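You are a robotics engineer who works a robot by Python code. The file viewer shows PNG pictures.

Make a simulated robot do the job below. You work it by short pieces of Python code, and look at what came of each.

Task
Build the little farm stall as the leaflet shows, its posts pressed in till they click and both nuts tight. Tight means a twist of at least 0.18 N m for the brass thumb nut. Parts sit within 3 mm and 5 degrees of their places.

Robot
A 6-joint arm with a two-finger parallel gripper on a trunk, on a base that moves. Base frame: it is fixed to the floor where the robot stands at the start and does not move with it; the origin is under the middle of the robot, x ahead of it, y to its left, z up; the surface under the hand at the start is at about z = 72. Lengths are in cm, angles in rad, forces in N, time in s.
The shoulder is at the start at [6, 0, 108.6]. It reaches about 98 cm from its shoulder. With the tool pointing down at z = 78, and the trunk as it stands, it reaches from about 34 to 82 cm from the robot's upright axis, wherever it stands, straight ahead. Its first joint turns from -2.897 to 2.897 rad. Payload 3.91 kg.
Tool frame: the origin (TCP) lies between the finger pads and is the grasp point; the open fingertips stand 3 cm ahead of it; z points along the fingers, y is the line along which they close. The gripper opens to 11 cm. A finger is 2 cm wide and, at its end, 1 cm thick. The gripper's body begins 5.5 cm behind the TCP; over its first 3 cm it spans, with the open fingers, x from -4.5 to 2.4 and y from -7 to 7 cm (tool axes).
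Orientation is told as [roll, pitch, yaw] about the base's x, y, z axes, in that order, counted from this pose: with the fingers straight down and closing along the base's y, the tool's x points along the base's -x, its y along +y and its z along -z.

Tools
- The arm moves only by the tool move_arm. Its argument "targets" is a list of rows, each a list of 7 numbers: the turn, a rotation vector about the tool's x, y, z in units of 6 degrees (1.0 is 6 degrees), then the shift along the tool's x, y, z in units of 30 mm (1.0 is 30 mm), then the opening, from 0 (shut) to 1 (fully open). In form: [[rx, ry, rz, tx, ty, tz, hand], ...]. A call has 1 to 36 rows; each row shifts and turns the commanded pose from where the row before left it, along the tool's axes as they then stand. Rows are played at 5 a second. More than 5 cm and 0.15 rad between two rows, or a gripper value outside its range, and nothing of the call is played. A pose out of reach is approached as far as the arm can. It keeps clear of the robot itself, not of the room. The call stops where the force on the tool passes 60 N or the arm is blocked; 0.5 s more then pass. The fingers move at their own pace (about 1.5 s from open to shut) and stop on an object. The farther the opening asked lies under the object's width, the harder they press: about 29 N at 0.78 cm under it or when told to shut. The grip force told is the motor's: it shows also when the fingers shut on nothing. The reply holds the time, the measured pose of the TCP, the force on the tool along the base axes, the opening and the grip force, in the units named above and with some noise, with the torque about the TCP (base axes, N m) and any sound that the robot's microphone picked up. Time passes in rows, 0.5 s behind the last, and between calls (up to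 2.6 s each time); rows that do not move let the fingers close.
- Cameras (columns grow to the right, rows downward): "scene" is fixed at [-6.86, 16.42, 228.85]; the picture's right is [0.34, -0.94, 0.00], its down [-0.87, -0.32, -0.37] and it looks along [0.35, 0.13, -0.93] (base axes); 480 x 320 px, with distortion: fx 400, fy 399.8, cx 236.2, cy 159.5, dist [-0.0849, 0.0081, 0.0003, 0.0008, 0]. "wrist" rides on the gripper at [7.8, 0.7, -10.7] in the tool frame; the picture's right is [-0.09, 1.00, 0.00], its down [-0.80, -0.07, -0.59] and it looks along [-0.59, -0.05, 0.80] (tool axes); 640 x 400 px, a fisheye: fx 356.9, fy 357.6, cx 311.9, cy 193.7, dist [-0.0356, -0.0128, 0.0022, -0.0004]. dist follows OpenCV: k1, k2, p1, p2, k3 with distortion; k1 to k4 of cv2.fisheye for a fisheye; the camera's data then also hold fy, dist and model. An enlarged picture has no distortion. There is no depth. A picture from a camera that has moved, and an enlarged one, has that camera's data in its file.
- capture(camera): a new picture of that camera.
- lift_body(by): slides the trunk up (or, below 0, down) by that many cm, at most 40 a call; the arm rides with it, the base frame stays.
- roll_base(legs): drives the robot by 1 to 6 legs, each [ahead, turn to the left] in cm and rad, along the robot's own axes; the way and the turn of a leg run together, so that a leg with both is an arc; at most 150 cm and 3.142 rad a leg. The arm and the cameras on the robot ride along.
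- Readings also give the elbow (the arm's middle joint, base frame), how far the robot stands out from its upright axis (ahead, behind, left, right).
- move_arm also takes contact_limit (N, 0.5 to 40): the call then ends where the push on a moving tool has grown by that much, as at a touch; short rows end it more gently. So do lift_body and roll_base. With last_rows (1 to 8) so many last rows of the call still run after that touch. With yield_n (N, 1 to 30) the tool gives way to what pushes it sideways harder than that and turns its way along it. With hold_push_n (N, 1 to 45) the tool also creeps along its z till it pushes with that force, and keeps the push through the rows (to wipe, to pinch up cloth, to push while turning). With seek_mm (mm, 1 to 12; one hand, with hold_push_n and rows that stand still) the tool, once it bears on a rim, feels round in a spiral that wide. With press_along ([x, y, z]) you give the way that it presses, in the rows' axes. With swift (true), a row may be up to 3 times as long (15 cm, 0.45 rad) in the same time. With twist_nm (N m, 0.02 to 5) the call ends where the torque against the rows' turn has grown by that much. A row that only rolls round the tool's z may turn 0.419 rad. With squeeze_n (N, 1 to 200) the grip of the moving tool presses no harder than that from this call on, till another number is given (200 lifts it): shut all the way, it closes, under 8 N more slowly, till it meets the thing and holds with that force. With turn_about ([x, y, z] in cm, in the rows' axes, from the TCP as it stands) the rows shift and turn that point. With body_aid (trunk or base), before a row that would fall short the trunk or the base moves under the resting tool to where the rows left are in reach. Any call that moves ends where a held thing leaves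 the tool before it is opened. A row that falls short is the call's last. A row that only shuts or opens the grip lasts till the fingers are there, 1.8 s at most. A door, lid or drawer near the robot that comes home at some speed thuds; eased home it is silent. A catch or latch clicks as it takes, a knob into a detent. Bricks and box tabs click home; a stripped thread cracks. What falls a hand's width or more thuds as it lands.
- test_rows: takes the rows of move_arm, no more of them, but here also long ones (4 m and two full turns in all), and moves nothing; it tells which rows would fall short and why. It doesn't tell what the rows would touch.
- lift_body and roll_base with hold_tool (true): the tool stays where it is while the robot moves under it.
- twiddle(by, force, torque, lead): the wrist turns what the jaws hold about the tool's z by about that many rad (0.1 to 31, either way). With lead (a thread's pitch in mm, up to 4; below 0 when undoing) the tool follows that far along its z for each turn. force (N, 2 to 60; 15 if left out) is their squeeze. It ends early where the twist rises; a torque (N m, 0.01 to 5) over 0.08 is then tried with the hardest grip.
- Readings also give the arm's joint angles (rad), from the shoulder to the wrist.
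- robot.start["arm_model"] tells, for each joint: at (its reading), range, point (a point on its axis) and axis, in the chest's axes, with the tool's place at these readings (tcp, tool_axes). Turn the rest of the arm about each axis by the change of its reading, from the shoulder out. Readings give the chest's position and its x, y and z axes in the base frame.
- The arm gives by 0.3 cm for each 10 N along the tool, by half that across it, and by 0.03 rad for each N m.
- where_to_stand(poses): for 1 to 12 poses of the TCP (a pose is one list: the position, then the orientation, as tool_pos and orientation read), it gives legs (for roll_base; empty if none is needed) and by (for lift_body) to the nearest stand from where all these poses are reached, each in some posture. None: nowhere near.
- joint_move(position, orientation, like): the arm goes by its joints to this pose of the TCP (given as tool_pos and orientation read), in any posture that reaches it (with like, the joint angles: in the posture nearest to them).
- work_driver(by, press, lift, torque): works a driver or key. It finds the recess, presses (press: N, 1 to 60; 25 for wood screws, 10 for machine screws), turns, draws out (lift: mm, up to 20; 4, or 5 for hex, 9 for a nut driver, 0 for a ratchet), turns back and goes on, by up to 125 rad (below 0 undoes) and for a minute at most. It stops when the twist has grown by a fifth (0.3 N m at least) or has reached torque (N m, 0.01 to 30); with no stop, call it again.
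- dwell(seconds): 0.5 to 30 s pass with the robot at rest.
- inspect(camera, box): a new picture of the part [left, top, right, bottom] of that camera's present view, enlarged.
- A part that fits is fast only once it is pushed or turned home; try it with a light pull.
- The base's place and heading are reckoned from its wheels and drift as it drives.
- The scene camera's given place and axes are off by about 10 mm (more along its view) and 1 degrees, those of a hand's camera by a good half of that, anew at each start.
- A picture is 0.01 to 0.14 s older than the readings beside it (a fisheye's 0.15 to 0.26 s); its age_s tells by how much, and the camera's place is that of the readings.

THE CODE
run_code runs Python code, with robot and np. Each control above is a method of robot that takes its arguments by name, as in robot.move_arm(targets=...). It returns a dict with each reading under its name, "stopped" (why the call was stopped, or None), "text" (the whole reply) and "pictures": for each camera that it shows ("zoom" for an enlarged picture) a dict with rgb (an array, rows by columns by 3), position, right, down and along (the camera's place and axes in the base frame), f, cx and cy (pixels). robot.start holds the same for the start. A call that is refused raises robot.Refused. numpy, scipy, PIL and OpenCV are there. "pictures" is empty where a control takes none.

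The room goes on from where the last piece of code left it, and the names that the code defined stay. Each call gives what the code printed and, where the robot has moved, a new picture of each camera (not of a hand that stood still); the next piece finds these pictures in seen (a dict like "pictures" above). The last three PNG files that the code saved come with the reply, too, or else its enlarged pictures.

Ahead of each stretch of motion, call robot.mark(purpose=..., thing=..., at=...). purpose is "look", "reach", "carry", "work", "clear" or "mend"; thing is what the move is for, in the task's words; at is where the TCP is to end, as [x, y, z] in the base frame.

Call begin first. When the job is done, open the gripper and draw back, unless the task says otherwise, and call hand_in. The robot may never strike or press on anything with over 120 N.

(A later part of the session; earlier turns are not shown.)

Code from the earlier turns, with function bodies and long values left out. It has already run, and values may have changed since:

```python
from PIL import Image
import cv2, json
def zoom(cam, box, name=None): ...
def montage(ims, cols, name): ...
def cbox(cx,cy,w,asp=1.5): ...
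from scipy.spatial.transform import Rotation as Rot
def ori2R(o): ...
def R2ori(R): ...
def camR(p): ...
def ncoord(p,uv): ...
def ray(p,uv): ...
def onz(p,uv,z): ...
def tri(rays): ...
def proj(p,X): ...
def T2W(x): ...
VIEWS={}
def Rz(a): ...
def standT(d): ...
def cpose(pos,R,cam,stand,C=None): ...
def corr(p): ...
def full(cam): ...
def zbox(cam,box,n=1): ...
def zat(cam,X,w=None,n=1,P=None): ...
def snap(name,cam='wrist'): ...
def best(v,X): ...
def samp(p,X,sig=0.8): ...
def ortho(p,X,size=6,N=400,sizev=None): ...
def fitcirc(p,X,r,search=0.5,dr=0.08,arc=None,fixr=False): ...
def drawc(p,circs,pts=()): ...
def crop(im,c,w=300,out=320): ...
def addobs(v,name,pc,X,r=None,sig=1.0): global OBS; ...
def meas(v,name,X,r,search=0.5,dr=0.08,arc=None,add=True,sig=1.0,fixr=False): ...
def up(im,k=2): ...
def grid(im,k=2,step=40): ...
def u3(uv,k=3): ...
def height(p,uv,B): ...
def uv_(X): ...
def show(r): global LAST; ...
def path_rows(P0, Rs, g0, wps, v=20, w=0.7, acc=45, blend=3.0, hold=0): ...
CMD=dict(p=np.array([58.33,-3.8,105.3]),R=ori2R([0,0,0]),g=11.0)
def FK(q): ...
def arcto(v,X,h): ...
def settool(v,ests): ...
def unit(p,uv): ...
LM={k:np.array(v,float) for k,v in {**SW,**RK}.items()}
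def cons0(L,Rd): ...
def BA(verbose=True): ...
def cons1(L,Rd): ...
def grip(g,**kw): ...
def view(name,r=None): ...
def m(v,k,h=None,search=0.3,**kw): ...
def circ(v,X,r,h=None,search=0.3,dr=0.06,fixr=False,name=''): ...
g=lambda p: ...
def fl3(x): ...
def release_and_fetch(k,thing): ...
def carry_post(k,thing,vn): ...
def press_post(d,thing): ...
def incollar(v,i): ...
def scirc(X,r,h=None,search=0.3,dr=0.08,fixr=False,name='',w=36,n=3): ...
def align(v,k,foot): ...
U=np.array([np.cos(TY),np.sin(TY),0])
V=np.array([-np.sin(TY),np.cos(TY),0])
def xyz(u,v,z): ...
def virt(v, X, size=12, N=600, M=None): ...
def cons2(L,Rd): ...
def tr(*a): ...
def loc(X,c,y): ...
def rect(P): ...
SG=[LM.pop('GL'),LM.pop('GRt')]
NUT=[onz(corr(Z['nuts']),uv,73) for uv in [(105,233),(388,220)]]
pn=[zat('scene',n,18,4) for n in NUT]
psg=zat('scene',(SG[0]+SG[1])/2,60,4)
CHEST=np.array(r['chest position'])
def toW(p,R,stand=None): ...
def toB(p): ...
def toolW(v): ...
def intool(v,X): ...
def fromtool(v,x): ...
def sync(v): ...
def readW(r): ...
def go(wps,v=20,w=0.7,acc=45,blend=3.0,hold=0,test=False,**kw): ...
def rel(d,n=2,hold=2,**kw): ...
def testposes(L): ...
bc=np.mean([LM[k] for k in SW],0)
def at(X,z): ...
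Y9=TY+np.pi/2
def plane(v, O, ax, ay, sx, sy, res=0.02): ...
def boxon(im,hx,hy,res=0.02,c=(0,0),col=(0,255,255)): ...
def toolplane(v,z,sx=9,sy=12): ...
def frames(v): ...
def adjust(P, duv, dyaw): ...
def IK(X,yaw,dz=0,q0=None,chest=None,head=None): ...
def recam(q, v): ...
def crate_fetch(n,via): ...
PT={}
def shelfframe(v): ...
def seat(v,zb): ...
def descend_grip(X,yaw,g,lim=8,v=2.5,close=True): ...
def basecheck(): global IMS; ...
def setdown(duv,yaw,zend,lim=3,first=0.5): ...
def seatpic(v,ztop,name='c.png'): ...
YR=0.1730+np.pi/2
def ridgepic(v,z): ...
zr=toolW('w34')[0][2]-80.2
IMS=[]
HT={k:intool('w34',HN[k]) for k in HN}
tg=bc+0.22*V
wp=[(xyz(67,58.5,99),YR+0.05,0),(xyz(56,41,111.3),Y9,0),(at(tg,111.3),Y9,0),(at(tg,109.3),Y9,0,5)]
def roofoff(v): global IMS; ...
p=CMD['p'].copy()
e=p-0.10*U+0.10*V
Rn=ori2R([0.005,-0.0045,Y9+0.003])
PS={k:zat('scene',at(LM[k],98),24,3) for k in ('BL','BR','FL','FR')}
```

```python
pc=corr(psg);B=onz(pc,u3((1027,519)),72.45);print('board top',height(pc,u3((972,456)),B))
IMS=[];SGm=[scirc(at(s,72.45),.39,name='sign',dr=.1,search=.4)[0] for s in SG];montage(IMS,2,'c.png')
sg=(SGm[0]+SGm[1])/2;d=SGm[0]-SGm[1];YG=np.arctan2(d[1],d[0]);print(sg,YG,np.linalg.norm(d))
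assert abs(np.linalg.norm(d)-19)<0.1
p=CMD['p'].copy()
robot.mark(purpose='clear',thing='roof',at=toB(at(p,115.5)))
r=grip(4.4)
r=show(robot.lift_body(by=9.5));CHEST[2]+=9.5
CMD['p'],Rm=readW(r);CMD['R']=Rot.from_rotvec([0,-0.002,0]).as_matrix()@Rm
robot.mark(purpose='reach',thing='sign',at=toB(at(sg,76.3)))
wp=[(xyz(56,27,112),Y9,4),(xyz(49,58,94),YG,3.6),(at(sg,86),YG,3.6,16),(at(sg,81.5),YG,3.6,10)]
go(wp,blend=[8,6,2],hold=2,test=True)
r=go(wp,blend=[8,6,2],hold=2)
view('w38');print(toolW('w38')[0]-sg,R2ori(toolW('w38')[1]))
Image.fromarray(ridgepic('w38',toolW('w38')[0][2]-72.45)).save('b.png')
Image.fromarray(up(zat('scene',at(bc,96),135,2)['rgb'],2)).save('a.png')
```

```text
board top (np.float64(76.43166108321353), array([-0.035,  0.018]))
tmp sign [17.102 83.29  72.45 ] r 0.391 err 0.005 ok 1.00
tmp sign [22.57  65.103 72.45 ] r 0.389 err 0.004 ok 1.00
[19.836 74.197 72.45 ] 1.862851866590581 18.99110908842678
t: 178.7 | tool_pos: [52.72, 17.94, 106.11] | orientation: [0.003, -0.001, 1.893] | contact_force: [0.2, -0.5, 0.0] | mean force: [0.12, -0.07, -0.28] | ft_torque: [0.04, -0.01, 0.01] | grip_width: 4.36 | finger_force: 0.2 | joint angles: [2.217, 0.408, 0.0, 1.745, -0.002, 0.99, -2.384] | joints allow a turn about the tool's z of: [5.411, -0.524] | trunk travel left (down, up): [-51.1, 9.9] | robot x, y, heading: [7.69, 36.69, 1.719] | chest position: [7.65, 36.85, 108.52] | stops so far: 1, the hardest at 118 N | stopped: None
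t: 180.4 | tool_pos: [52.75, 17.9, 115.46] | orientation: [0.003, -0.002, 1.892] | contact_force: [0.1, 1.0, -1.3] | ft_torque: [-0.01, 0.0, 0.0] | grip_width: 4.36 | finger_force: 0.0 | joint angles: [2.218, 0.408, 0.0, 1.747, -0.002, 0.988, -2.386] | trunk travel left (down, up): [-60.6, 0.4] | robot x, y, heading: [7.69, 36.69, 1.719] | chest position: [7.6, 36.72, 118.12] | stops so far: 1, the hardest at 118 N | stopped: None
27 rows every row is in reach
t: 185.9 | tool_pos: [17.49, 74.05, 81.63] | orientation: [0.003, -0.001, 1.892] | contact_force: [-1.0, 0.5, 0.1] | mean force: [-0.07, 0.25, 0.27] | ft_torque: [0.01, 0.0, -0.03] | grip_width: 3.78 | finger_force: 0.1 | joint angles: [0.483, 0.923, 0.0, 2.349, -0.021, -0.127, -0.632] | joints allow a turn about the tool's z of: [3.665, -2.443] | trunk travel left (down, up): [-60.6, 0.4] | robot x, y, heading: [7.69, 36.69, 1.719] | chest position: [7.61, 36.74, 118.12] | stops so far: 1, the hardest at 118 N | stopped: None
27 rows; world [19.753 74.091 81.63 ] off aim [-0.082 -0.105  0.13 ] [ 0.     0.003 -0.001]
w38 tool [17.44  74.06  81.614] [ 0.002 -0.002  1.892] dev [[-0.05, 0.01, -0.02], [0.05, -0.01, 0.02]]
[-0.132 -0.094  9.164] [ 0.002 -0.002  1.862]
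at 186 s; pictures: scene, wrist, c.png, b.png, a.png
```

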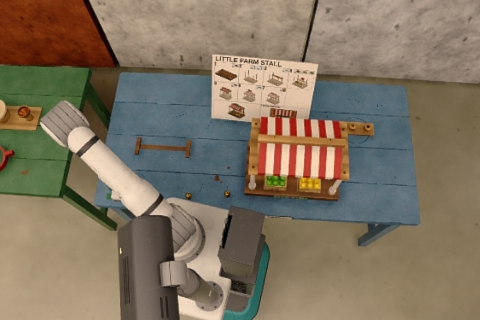

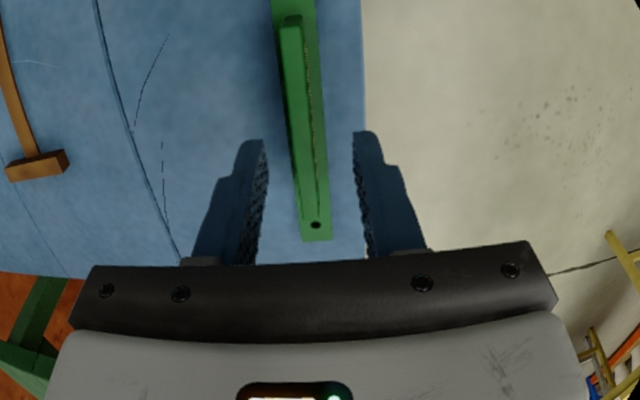

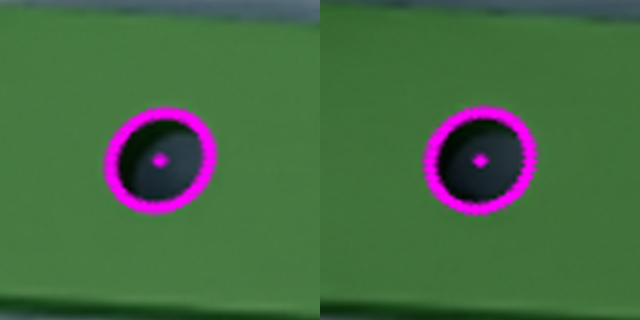

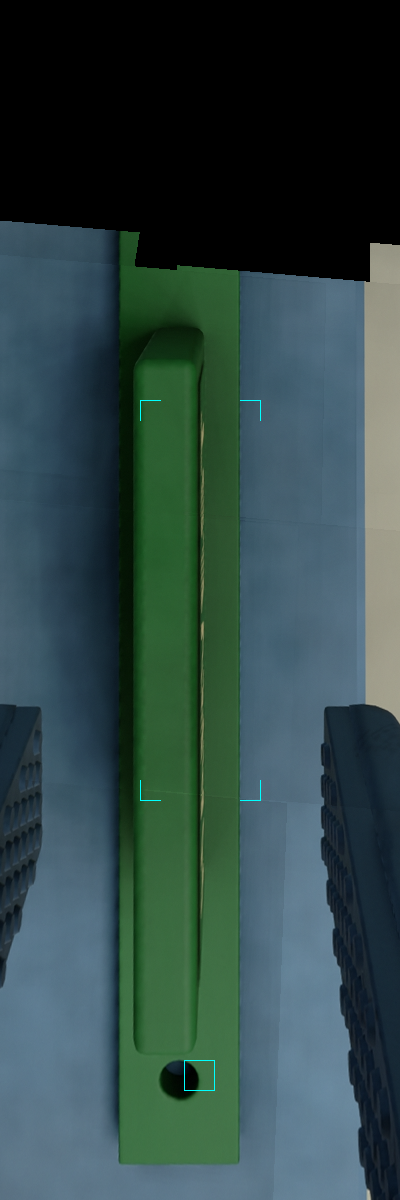

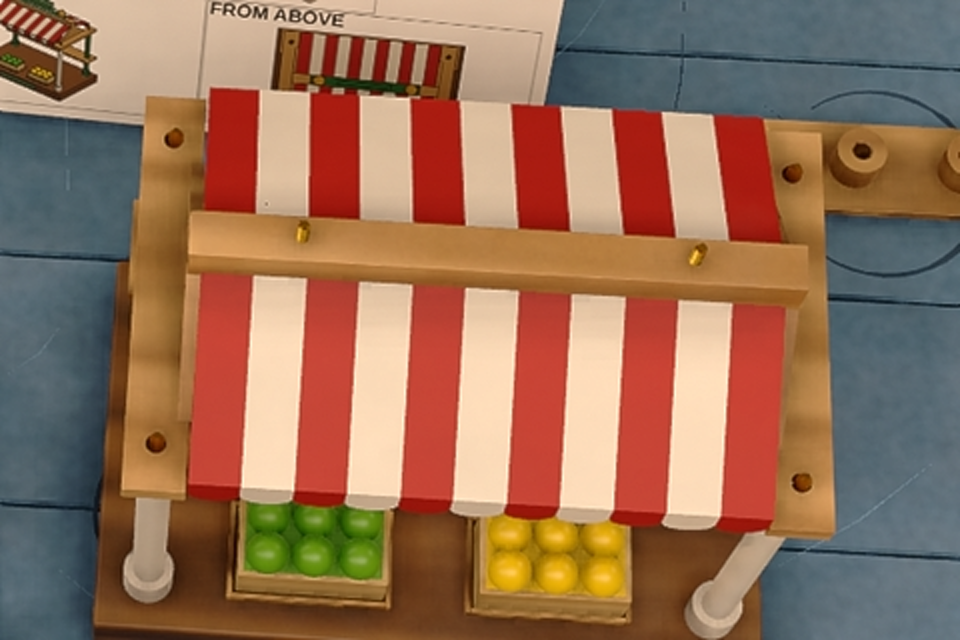

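```python
ZR=104.96;ims=[];PST=[]
for s in (1,-1):
    ps=zat('scene',at(bc+s*9.5*V,ZR+0.7),18,5);PST.append(ps)
    for z in (ZR,ZR+1.5):
        im=plane([ps],at(bc+s*9.5*V,z),-V,-U,3.6,3.6,0.01);cv2.circle(im,(180,180),30,(0,255,255),1,cv2.LINE_AA);ims.append(boxon(im,1.6,1.2,0.01))
montage(ims,4,'a.png')
c_=fromtool('w38',[-0.1,-0.40,9.16])+(CMD['p']-toolW('w38')[0])*0.5
r=descend_grip(at(c_,76.7),YG,3.6)
view('w39');print(toolW('w39')[0]-sg,R2ori(toolW('w39')[1]))
zs=toolW('w39')[0][2]-72.45
def signpic(v): return np.hstack([boxon(boxon(toolplane(v,zs,5,16,),1.2,4),0.5,5.5),boxon(toolplane(v,zs-4,5,16),0.5,5.5)])
Image.fromarray(up(signpic('w39'),1.5)).save('b.png')
IMS=[];SGn=[scirc(at(s,72.45),.39,name='sign',dr=.1,search=.4)[0] for s in SGm];montage(IMS,2,'c.png');print([intool('w39',s) for s in SGn])
```

```text
t: 188.4 | tool_pos: [17.73, 74.24, 76.9] | orientation: [0.003, -0.001, 1.892] | contact_force: [0.0, -0.5, -0.2] | ft_torque: [0.02, 0.03, 0.03] | grip_width: 3.78 | finger_force: 0.0 | joint angles: [0.49, 1.059, 0.0, 2.272, -0.014, -0.188, -0.646] | joints allow a turn about the tool's z of: [3.665, -2.269] | trunk travel left (down, up): [-60.6, 0.4] | robot x, y, heading: [7.69, 36.69, 1.719] | chest position: [7.61, 36.75, 118.12] | stops so far: 1, the hardest at 118 N | stopped: None
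10 rows; world [19.999 74.274 76.9  ] off aim [-0.101 -0.102  0.2  ] [ 0.     0.003 -0.001]
t: 189.4 | tool_pos: [17.73, 74.25, 76.87] | orientation: [0.003, -0.001, 1.892] | contact_force: [0.5, 0.5, -1.0] | mean force: [0.05, 0.03, -0.11] | ft_torque: [0.02, 0.01, -0.01] | grip_width: 0.92 | finger_force: 29.0 | joint angles: [0.49, 1.061, 0.0, 2.271, -0.016, -0.188, -0.644] | joints allow a turn about the tool's z of: [3.665, -2.269] | trunk travel left (down, up): [-60.6, 0.4] | robot x, y, heading: [7.69, 36.69, 1.719] | chest position: [7.6, 36.75, 118.12] | stops so far: 1, the hardest at 118 N | stopped: None
w39 tool [17.651 74.299 76.811] [ 0.003 -0.002  1.892] dev [[0.03, -0.04, -0.01], [0.08, -0.05, 0.06], [-0.11, 0.09, -0.05]]
[0.086 0.138 4.361] [ 0.003 -0.002  1.862]
tmp sign [17.129 83.299 72.45 ] r 0.390 err 0.005 ok 1.00
tmp sign [22.237 64.712 72.45 ] r 0.425 err 0.027 ok 1.00
[array([-9.382,  0.084,  4.377]), array([9.89 , 0.536, 4.347])]
at 189 s; pictures: scene, wrist, a.png, b.png, c.png
```

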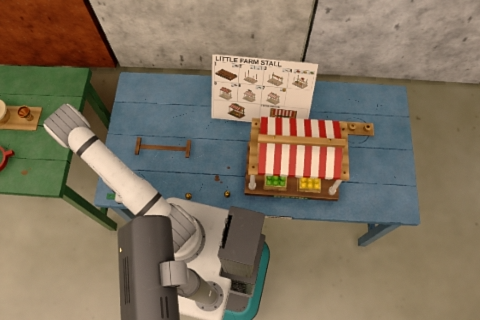

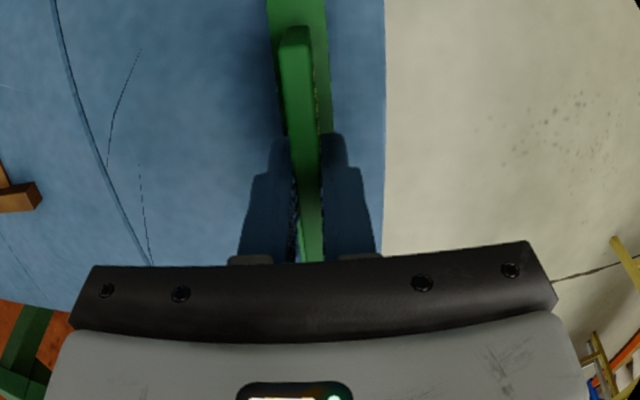

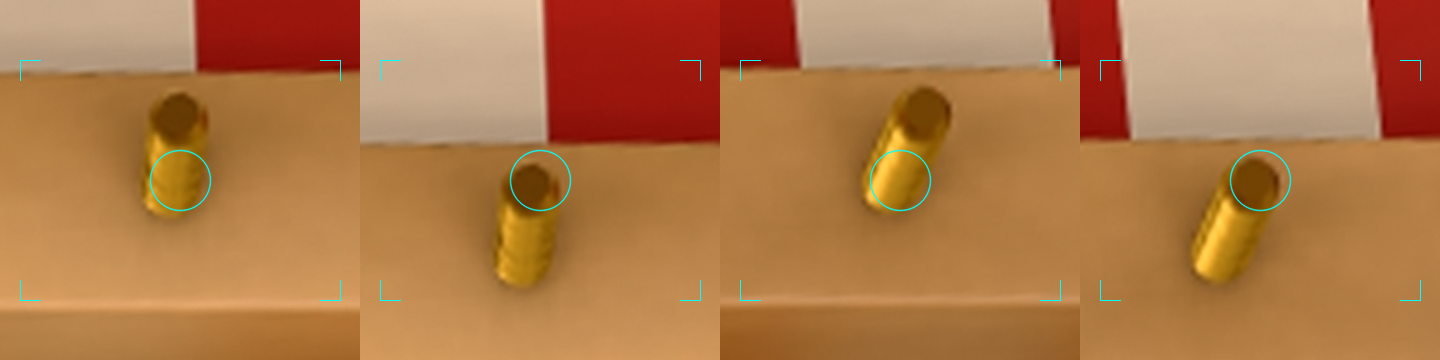

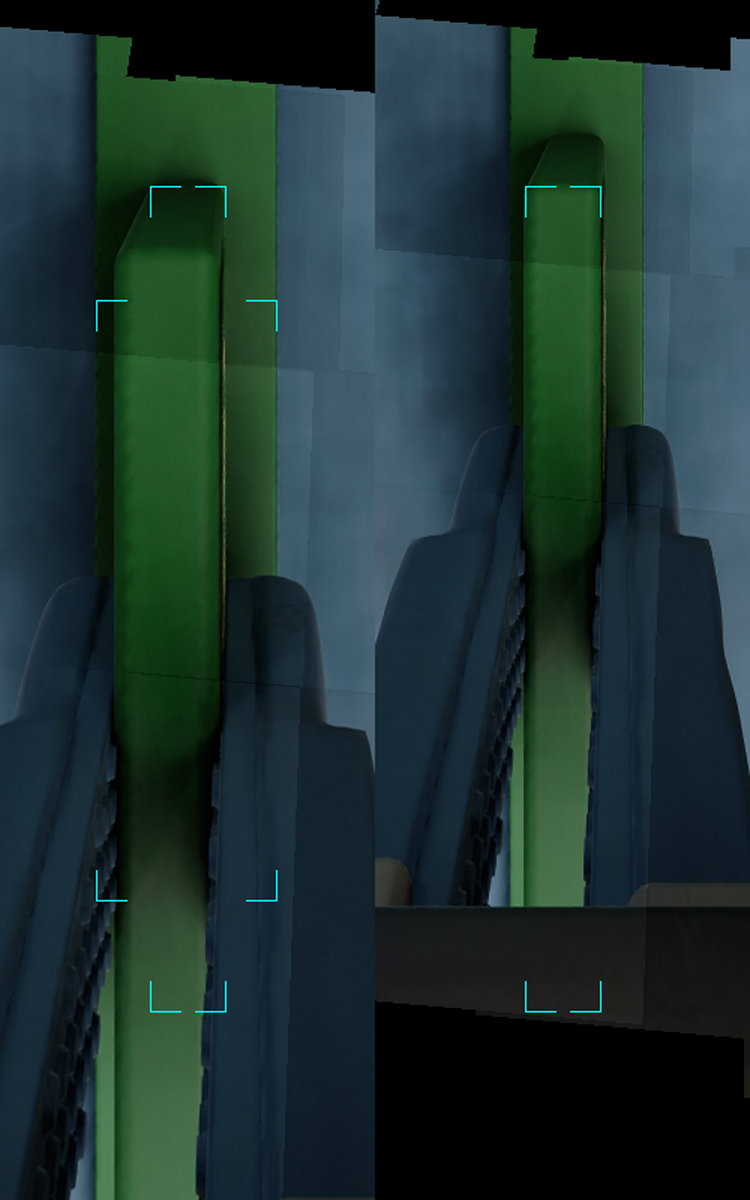

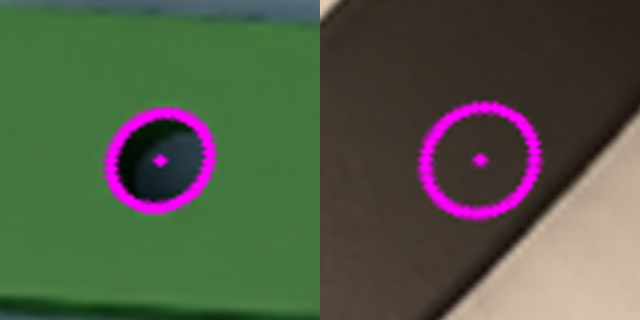

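```python
STUD=[at(bc+9.58*V-0.05*U,ZR+1.5),at(bc-9.43*V-0.015*U,ZR+1.5)];stc=(STUD[0]+STUD[1])/2
tg=stc+0.07*V;YT=Y9+0.002
CMD['p']=CMD['p']*0.5+toolW('w39')[0]*0.5;CMD['R']=ori2R([0.002,-0.001,YG-0.001]);p=CMD['p'].copy()
robot.mark(purpose='carry',thing='sign',at=toB(at(tg,109.7)))
wp=[(at(p,83),YG,0,12),(xyz(50,60,96),YG,0),(xyz(56,31,114.2),YT,0),(at(tg,114),YT,0),(at(tg,111.9),YT,0,5)]
go(wp,blend=[2.5,6,5,1],hold=3,test=True)
r=go(wp,blend=[2.5,6,5,1],hold=3)
view('w40');print(uv_(toolW('w40')[0]-tg),R2ori(toolW('w40')[1]))
def signoff(v):
    global IMS
    IMS=[]
    for x,S in zip((-9.43,9.57),STUD):
        X=fromtool(v,[x,0,zs]);a,_=scirc(X,.39,name='sign',dr=.1,search=.5,w=24);print('   by scene',uv_(a-S),'by tool',uv_(X-S))
    montage([zat('scene',S,24,2)['rgb'] for S in STUD],2,'a.png')
    zr_=toolW(v)[0][2]-ZR
    Image.fromarray(up(np.hstack([signpic(v),boxon(toolplane(v,zr_,5,16),1.2,4),boxon(boxon(toolplane(v,zr_+2.1,8,16),1.25,1.3),1.25,3.9)]),1.5)).save('b.png')
signoff('w40')
```

```text
32 rows every row is in reach
t: 195.9 | tool_pos: [52.75, 17.95, 111.97] | orientation: [0.001, 0.001, 1.892] | contact_force: [-0.1, -0.1, -0.6] | mean force: [-0.21, -0.2, -0.19] | ft_torque: [0.0, 0.0, 0.0] | grip_width: 0.92 | finger_force: 28.8 | joint angles: [2.217, 0.454, 0.0, 1.782, -0.003, 0.904, -2.384] | joints allow a turn about the tool's z of: [5.411, -0.524] | trunk travel left (down, up): [-60.6, 0.4] | robot x, y, heading: [7.69, 36.69, 1.719] | chest position: [7.61, 36.71, 118.12] | stops so far: 1, the hardest at 118 N | stopped: None
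32 rows; world [ 53.314  16.959 111.97 ] off aim [-0.032  0.122  0.07 ] [-0.001  0.001 -0.   ]
w40 tool [ 52.825  17.977 112.013] [0.001 0.    1.893] dev [[-0.02, -0.11, 0.05], [-0.08, -0.03, -0.04], [0.1, 0.14, -0.01]]
[0.084 0.129 5.553] [0.001 0.    1.863]
tmp sign [ 50.712  25.865 107.649] r 0.382 err 0.005 ok 1.00
   by scene [ 0.069 -0.03   1.189] by tool [0.068 0.122 1.189]
tmp sign [ 56.269   7.666 107.655] r 0.376 err 0.009 ok 1.00
   by scene [ 0.168 -0.048  1.195] by tool [0.093 0.132 1.195]
at 196 s; pictures: scene, wrist, a.png, b.png
```

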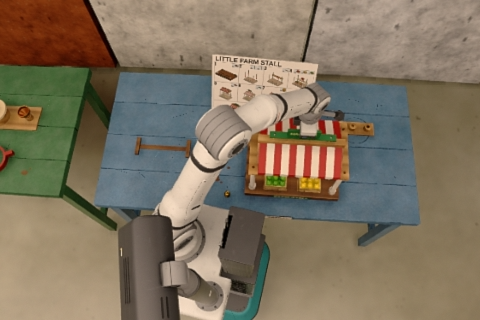

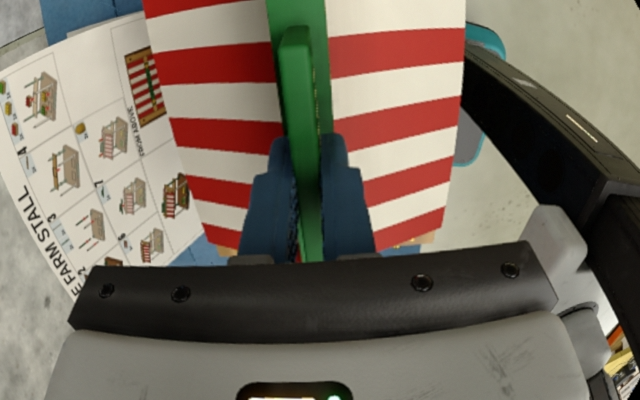

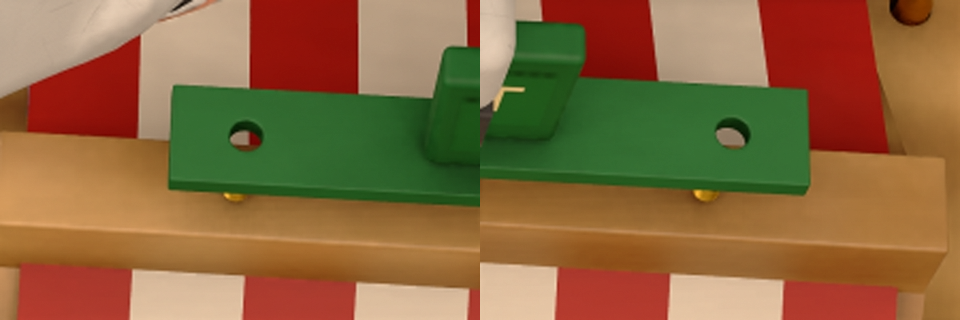

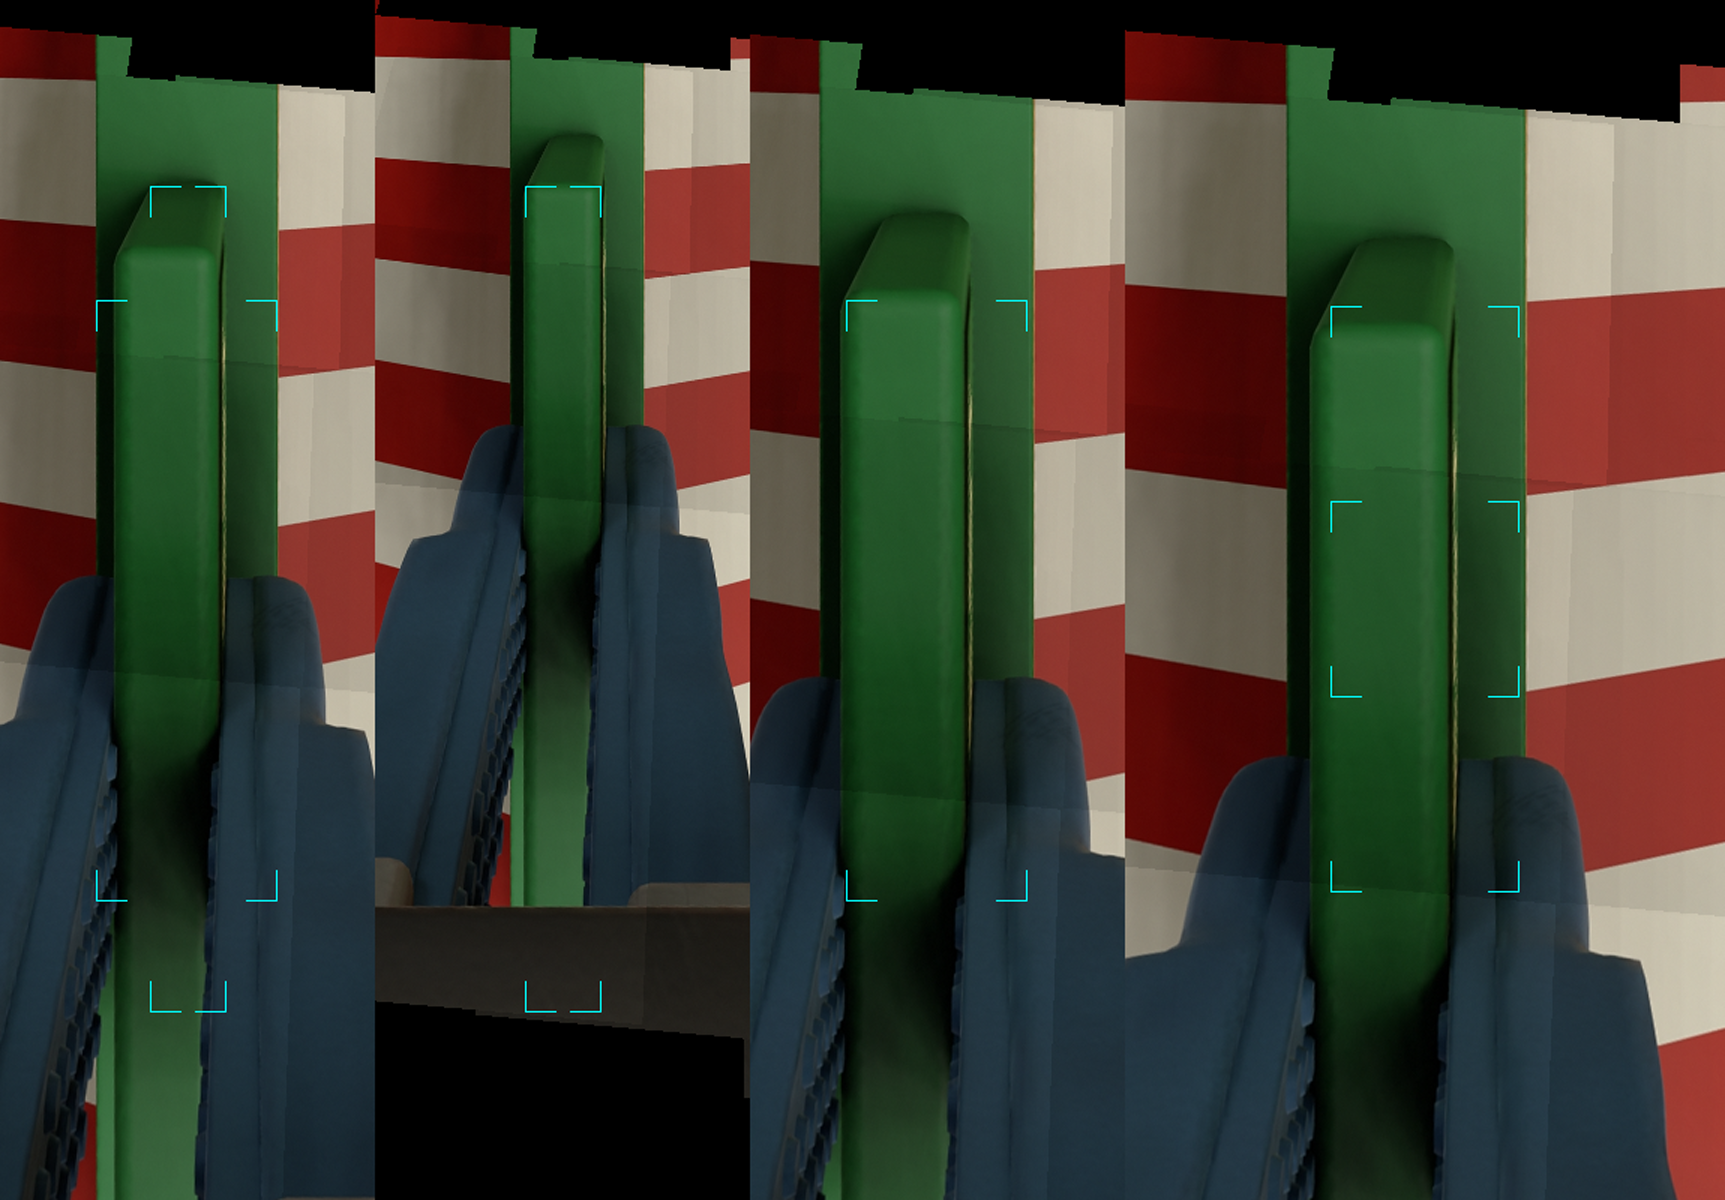

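```python
r=setdown((-0.10,0.07),YT-0.002,109.72,lim=3,first=0.4)
view('w41');print(uv_(toolW('w41')[0]-tg),R2ori(toolW('w41')[1]))
signoff('w41')
```

```text
t: 198.4 | tool_pos: [52.79, 17.96, 109.83] | orientation: [0.001, 0.001, 1.892] | contact_force: [0.3, -0.1, 0.2] | ft_torque: [0.01, 0.01, 0.01] | grip_width: 0.92 | finger_force: 28.8 | joint angles: [2.217, 0.482, 0.0, 1.806, -0.003, 0.853, -2.384] | joints allow a turn about the tool's z of: [5.411, -0.524] | trunk travel left (down, up): [-60.6, 0.4] | robot x, y, heading: [7.69, 36.69, 1.719] | chest position: [7.61, 36.72, 118.12] | stops so far: 1, the hardest at 118 N | stopped in row 10: the force on the tool changed by as much as was asked; the commanded pose now lies on the row's line, as far along as the tool got | stopped: stopped in row 10: the force on the tool changed by as much as was asked; the commanded pose now lies on the row's line, as far along as the tool got
10 rows; world [ 53.354  16.967 109.83 ] off aim [0.124 0.093 0.56 ] [-0.001  0.001  0.002]
expected z 109.72
w41 tool [ 52.752  18.023 109.821] [0.002 0.    1.893] dev [[-0.08, -0.1, 0.02], [0.04, -0.06, 0.01], [0.04, 0.16, -0.03]]
[0.029 0.195 3.361] [0.002 0.    1.863]
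tmp sign [ 50.515  25.964 105.458] r 0.326 err 0.029 ok 1.00
   by scene [-0.092  0.122 -1.002] by tool [ 0.01   0.189 -1.002]
tmp sign [ 56.147   7.735 105.461] r 0.370 err 0.025 ok 1.00
   by scene [ 0.07   0.053 -0.999] by tool [ 0.027  0.199 -0.999]
at 198 s; pictures: scene, wrist, a.png, b.png
```

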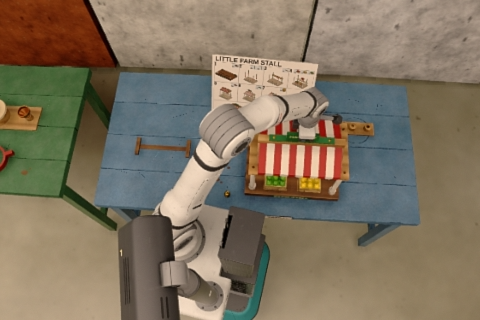

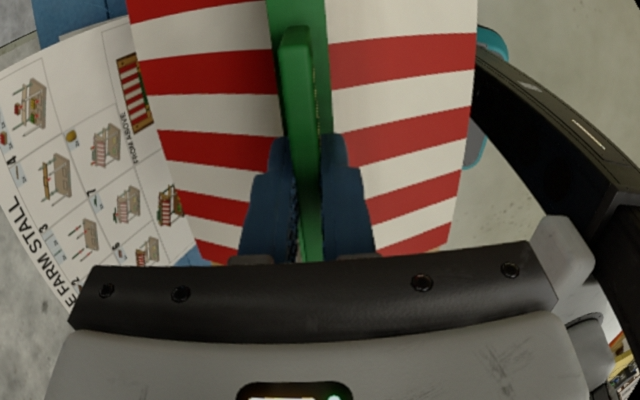

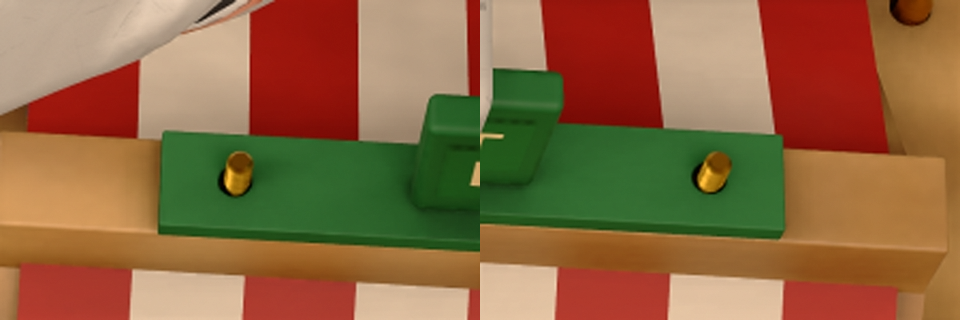

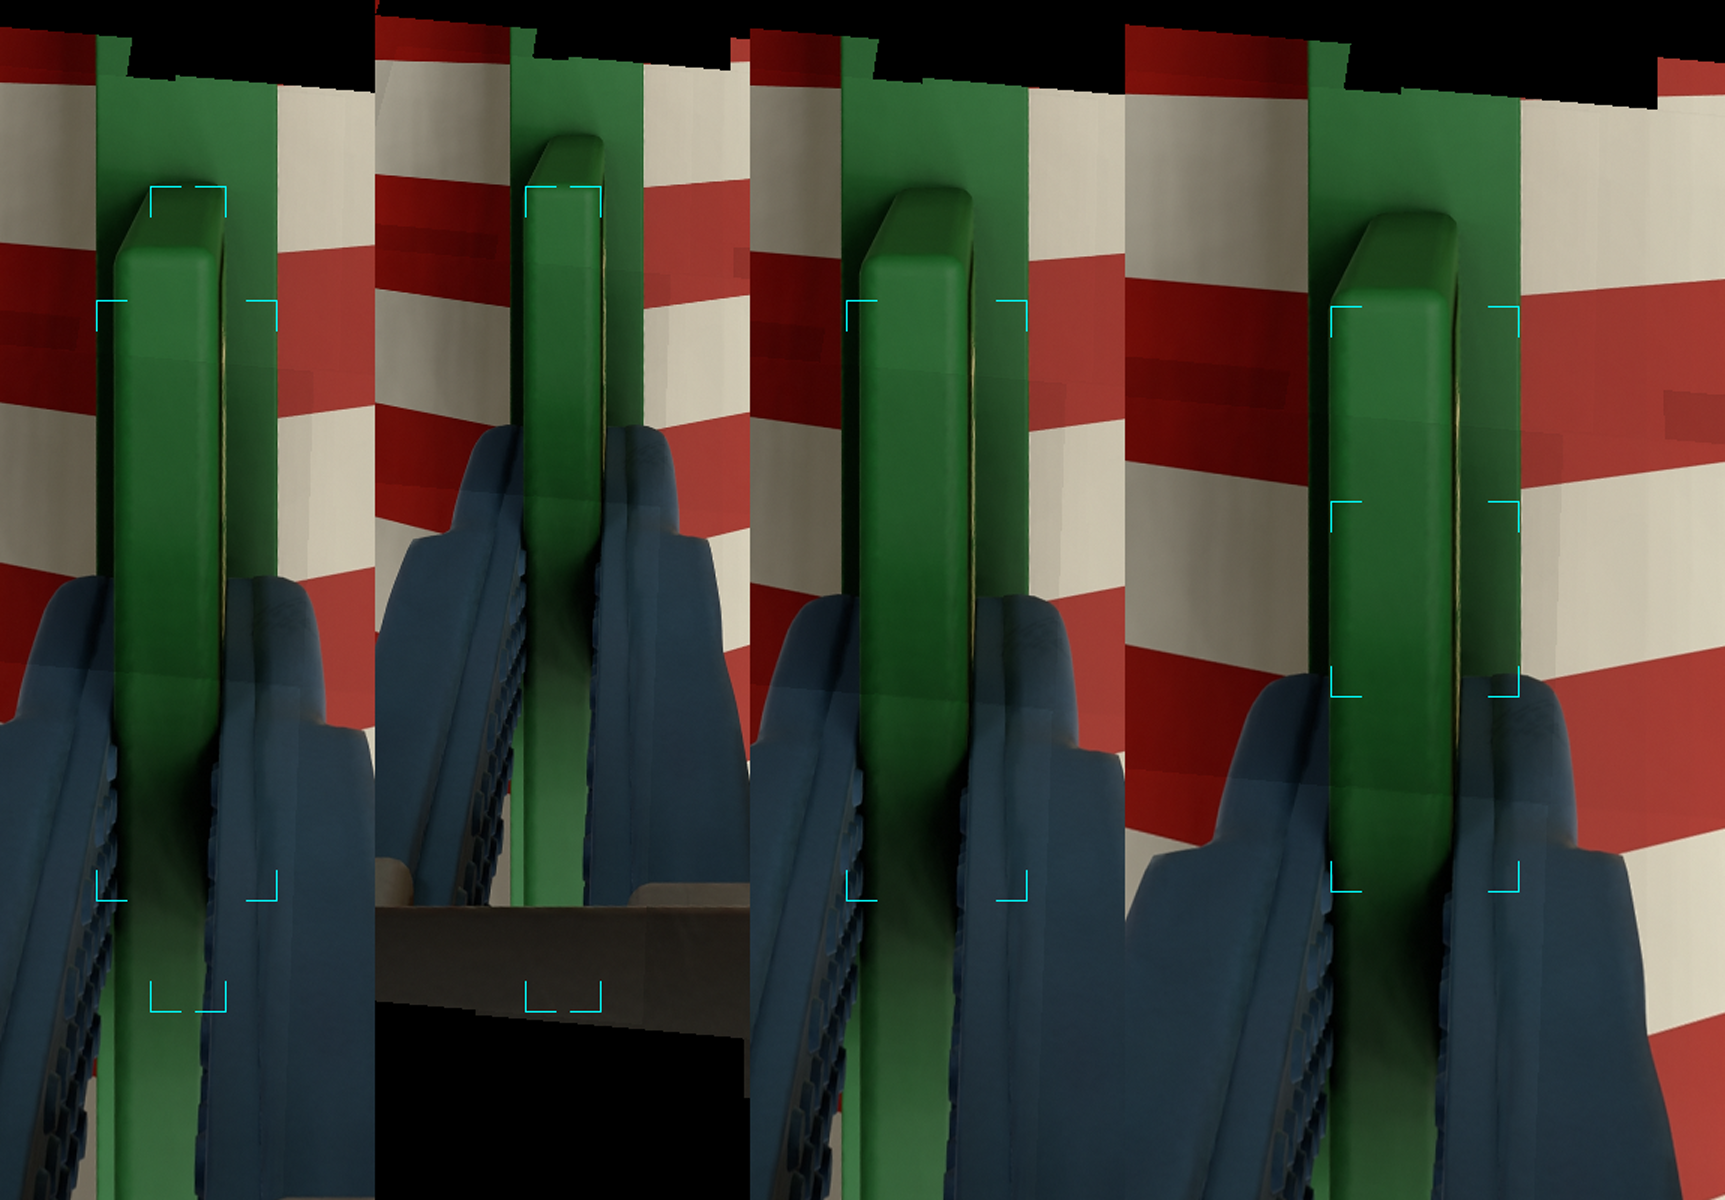

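```python
def side(v,X,sx=5,sy=5,res=0.01):
    o=corr(VIEWS[v]['P'])['position'];a=at(X-o,0);a/=np.linalg.norm(a);return a,np.degrees(np.arctan2(o[2]-X[2],np.linalg.norm((X-o)[:2])))
ims=[]
for v,n in (('w24',0),('w15',0),('w20',0),('w19',1)):
    q=virt(v,at(NUT[n],73.2),5,500);print(v,side(v,at(NUT[n],73.2))[1]);ims.append(q['rgb'])
montage(ims,4,'a.png')
t,R=toolW('w38');im=plane('w38',t+R[:,0]*0.97,R[:,1],-R[:,2],10,8,0.0125)
for y in range(-4,5): cv2.line(im,(400+80*y,0),(400+80*y,640),(0,255,255),1)
for z in range(-3,4): cv2.line(im,(0,320+80*z),(20,320+80*z),(0,255,255),1)
Image.fromarray(im).save('b.png')
pn2=[zat('scene',n,18,4) for n in NUT];montage([p['rgb'] for p in pn+pn2],2,'c.png')
sync('w41')
testposes([(at(tg,114),Y9),(xyz(55,27,112),1.5),(xyz(53,34,92),1.1),(xyz(48,31,82),1.1),(at(NUT[1],79.5),1.1),(at(NUT[1],75.3),1.1)])
testposes([(at(tg,114),Y9),(xyz(55,27,112),Y9),(xyz(53,40,92),Y9),(xyz(47,42.5,81),Y9),(at(NUT[0],78.3),Y9),(at(NUT[0],75.3),Y9)])
```

```text
w24 60.808387187632086
w15 60.32755370867803
w20 45.340371987672825
w19 30.681231115471984
every row is in reach
every row is in reach
at 198 s; pictures: scene, wrist, a.png, b.png, c.png
```

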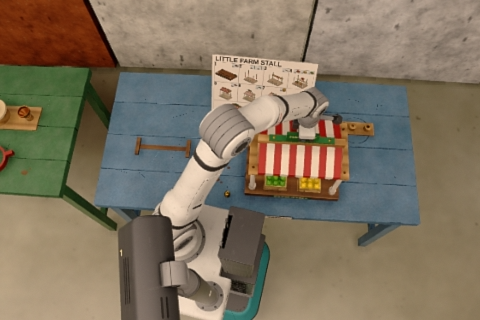

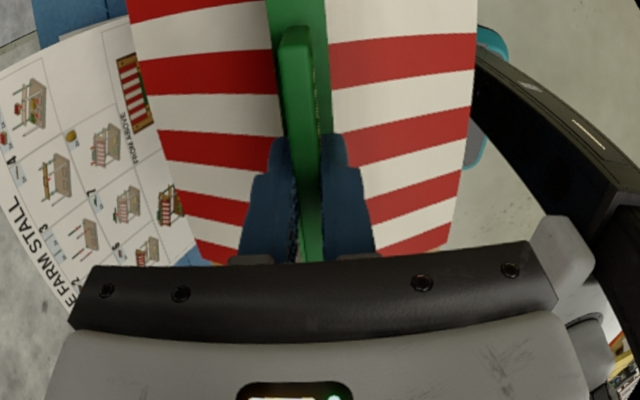

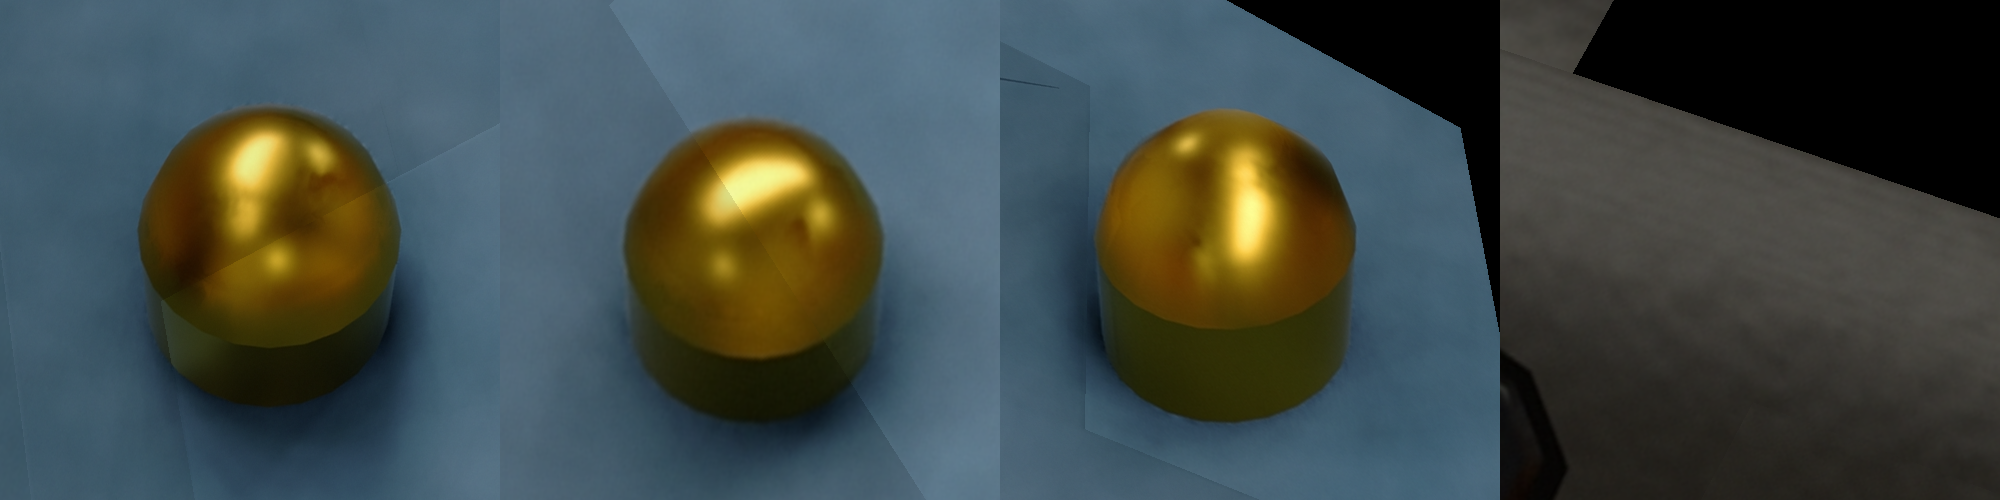

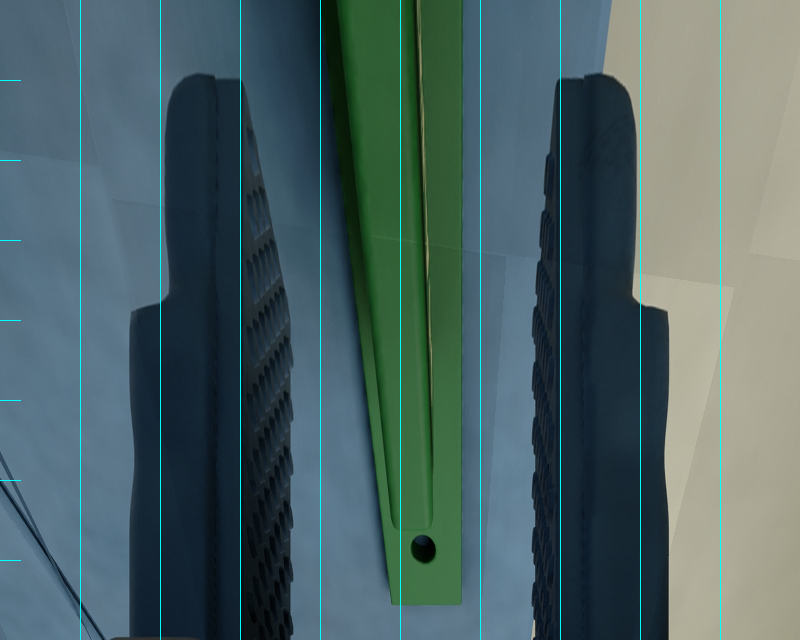

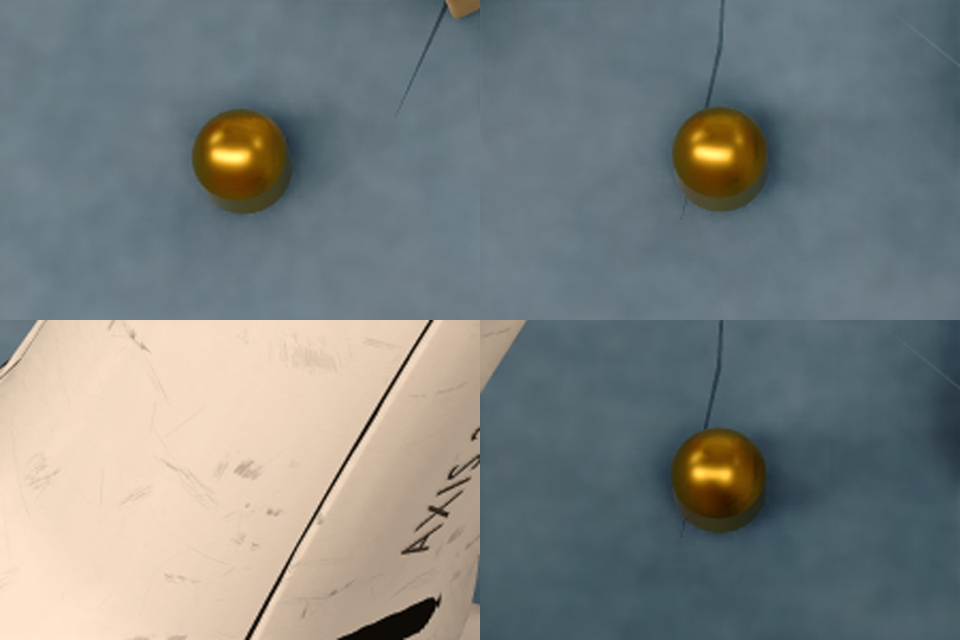

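```python
IMS=[];N2,_=scirc(at(NUT[1],73.4),1.3,name='nut2',search=.4,dr=.1,w=24);montage(IMS,2,'c.png')
p=CMD['p'].copy()
robot.mark(purpose='clear',thing='sign',at=toB(at(p,114.5)))
r=grip(3.4)
CMD['p']=readW(r)[0]-0.08*V
robot.mark(purpose='reach',thing='brass thumb nut',at=toB(at(N2,75.35)))
wp=[(at(p,115.5),Y9,3.8,12),(xyz(55,29,113),1.5,4.6),(xyz(53,34,94),1.1,4.6),(xyz(47,30.5,82.5),1.1,4.6,16),(at(N2,79.8),1.1,4.6,9)]
go(wp,blend=[2,6,6,2.5],hold=2,test=True)
r=go(wp,blend=[2,6,6,2.5],hold=2)
view('w42');print(toolW('w42')[0]-N2,R2ori(toolW('w42')[1]))
IMS=[];Nw,_=circ('w42',N2,1.3,1.6,search=.6,dr=.1);print(intool('w42',Nw));montage(IMS,2,'b.png')
```

```text
tmp nut2 [34.825 38.222 73.4  ] r 1.289 err 0.005 ok 1.00
t: 199.2 | tool_pos: [52.81, 17.94, 109.81] | orientation: [0.001, 0.001, 1.892] | contact_force: [0.1, -0.8, 0.2] | mean force: [0.22, 0.27, -0.12] | ft_torque: [0.0, 0.02, -0.03] | grip_width: 3.42 | finger_force: 0.0 | joint angles: [2.217, 0.483, 0.0, 1.805, -0.003, 0.853, -2.384] | joints allow a turn about the tool's z of: [5.411, -0.524] | trunk travel left (down, up): [-60.6, 0.4] | robot x, y, heading: [7.69, 36.69, 1.719] | chest position: [7.61, 36.71, 118.12] | stops so far: 1, the hardest at 118 N | stopped: None
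26 rows every row is in reach
t: 204.5 | tool_pos: [33.55, 38.72, 79.67] | orientation: [0.003, -0.002, 1.128] | contact_force: [0.2, 0.0, 0.4] | mean force: [-0.23, -0.3, -0.32] | ft_torque: [-0.02, 0.01, -0.01] | grip_width: 4.51 | finger_force: 0.0 | joint angles: [1.873, 1.005, 0.0, 2.471, 0.0, -0.333, -1.278] | joints allow a turn about the tool's z of: [4.189, -1.745] | trunk travel left (down, up): [-60.6, 0.4] | robot x, y, heading: [7.69, 36.69, 1.719] | chest position: [7.61, 36.73, 118.12] | stops so far: 1, the hardest at 118 N | stopped: None
26 rows; world [34.746 38.295 79.67 ] off aim [-0.079  0.074 -0.13 ] [ 0.003  0.002 -0.002]
w42 tool [33.578 38.75  79.657] [ 0.002 -0.002  1.127] dev [[0.03, -0.08, -0.0], [-0.03, -0.03, 0.01], [0.0, 0.11, -0.01]]
[-0.05   0.103  6.257] [ 0.002 -0.002  1.097]
w42  [34.981 38.293 73.4  ] r 1.295 err 0.005 ok 1.00
[-0.053 -0.211  6.257]
at 205 s; pictures: scene, wrist, c.png, b.png
```

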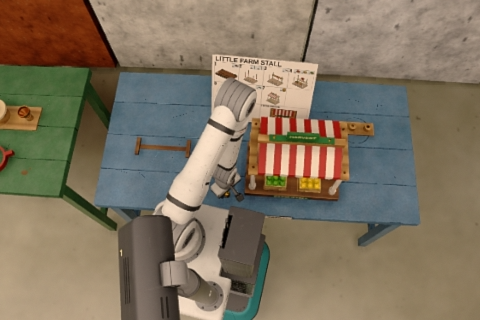

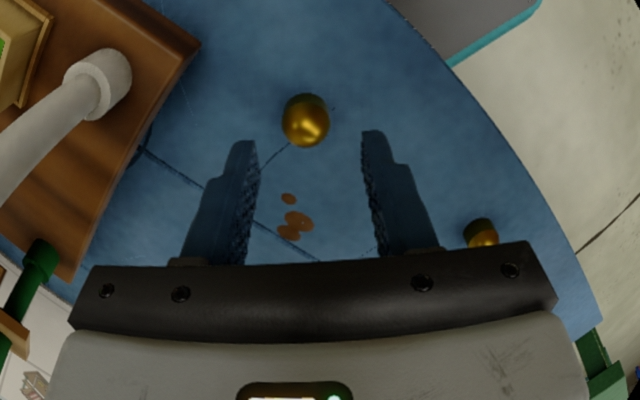

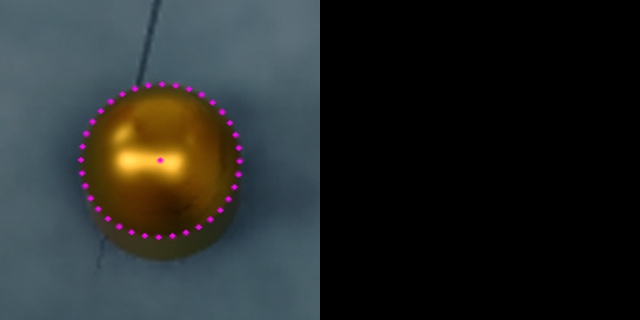

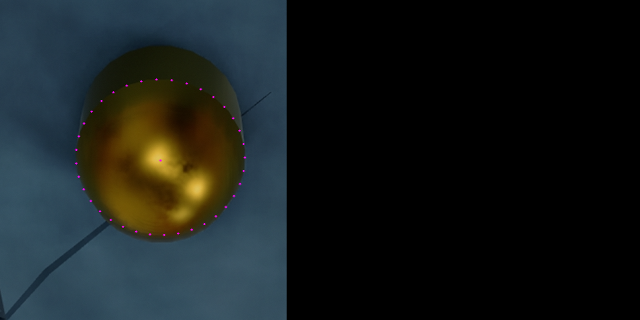

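```python
c_=Nw+(CMD['p']-toolW('w42')[0])*0.8
r=descend_grip(at(c_,75.45),1.1,4.0,close=False)
r=grip(0)
view('w43');print(toolW('w43')[0]-N2,R2ori(toolW('w43')[1]))
IMS=[];Nw,_=circ('w43',Nw,1.3,1.2,search=.4,dr=.08,fixr=True);nh=intool('w43',Nw);Nb,_=circ('w43',at(Nw,72.0),1.3,1.1,search=.3,dr=.08,fixr=True);print(nh,intool('w43',Nb));montage(IMS,2,'b.png')
Image.fromarray(zbox('wrist',[240,100,380,240],2)['rgb']).save('a.png')
```

```text
t: 206.7 | tool_pos: [33.86, 38.74, 75.43] | orientation: [0.003, -0.002, 1.128] | contact_force: [-0.7, 0.7, -0.3] | ft_torque: [-0.01, -0.03, 0.0] | grip_width: 3.92 | finger_force: 0.0 | joint angles: [1.871, 1.136, 0.0, 2.391, 0.0, -0.384, -1.276] | joints allow a turn about the tool's z of: [4.189, -1.745] | trunk travel left (down, up): [-60.6, 0.4] | robot x, y, heading: [7.69, 36.69, 1.719] | chest position: [7.62, 36.71, 118.12] | stops so far: 1, the hardest at 118 N | stopped: None
9 rows; world [35.056 38.306 75.43 ] off aim [ 0.036  0.095 -0.02 ] [ 0.003  0.002 -0.002]
t: 207.5 | tool_pos: [33.86, 38.74, 75.43] | orientation: [0.003, -0.002, 1.128] | contact_force: [0.5, -0.3, 0.4] | mean force: [-0.02, 0.11, -0.07] | ft_torque: [0.02, 0.01, 0.01] | grip_width: 2.54 | finger_force: 29.4 | joint angles: [1.871, 1.136, 0.0, 2.391, 0.0, -0.382, -1.276] | joints allow a turn about the tool's z of: [4.189, -1.745] | trunk travel left (down, up): [-60.6, 0.4] | robot x, y, heading: [7.69, 36.69, 1.719] | chest position: [7.61, 36.72, 118.12] | stops so far: 1, the hardest at 118 N | stopped: None
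w43 tool [33.821 38.758 75.368] [ 0.001 -0.002  1.127] dev [[-0.01, -0.11, 0.0], [0.04, -0.02, 0.06], [-0.03, 0.13, -0.07]]
[0.193 0.104 1.968] [ 0.001 -0.002  1.097]
w43  [35.002 38.299 73.4  ] r 1.300 err 0.004 ok 1.00
w43  [35.008 38.304 72.   ] r 1.300 err 0.004 ok 1.00
[0.034 0.001 1.968] [ 0.03  -0.004  3.368]
at 208 s; pictures: scene, wrist, b.png, a.png
```

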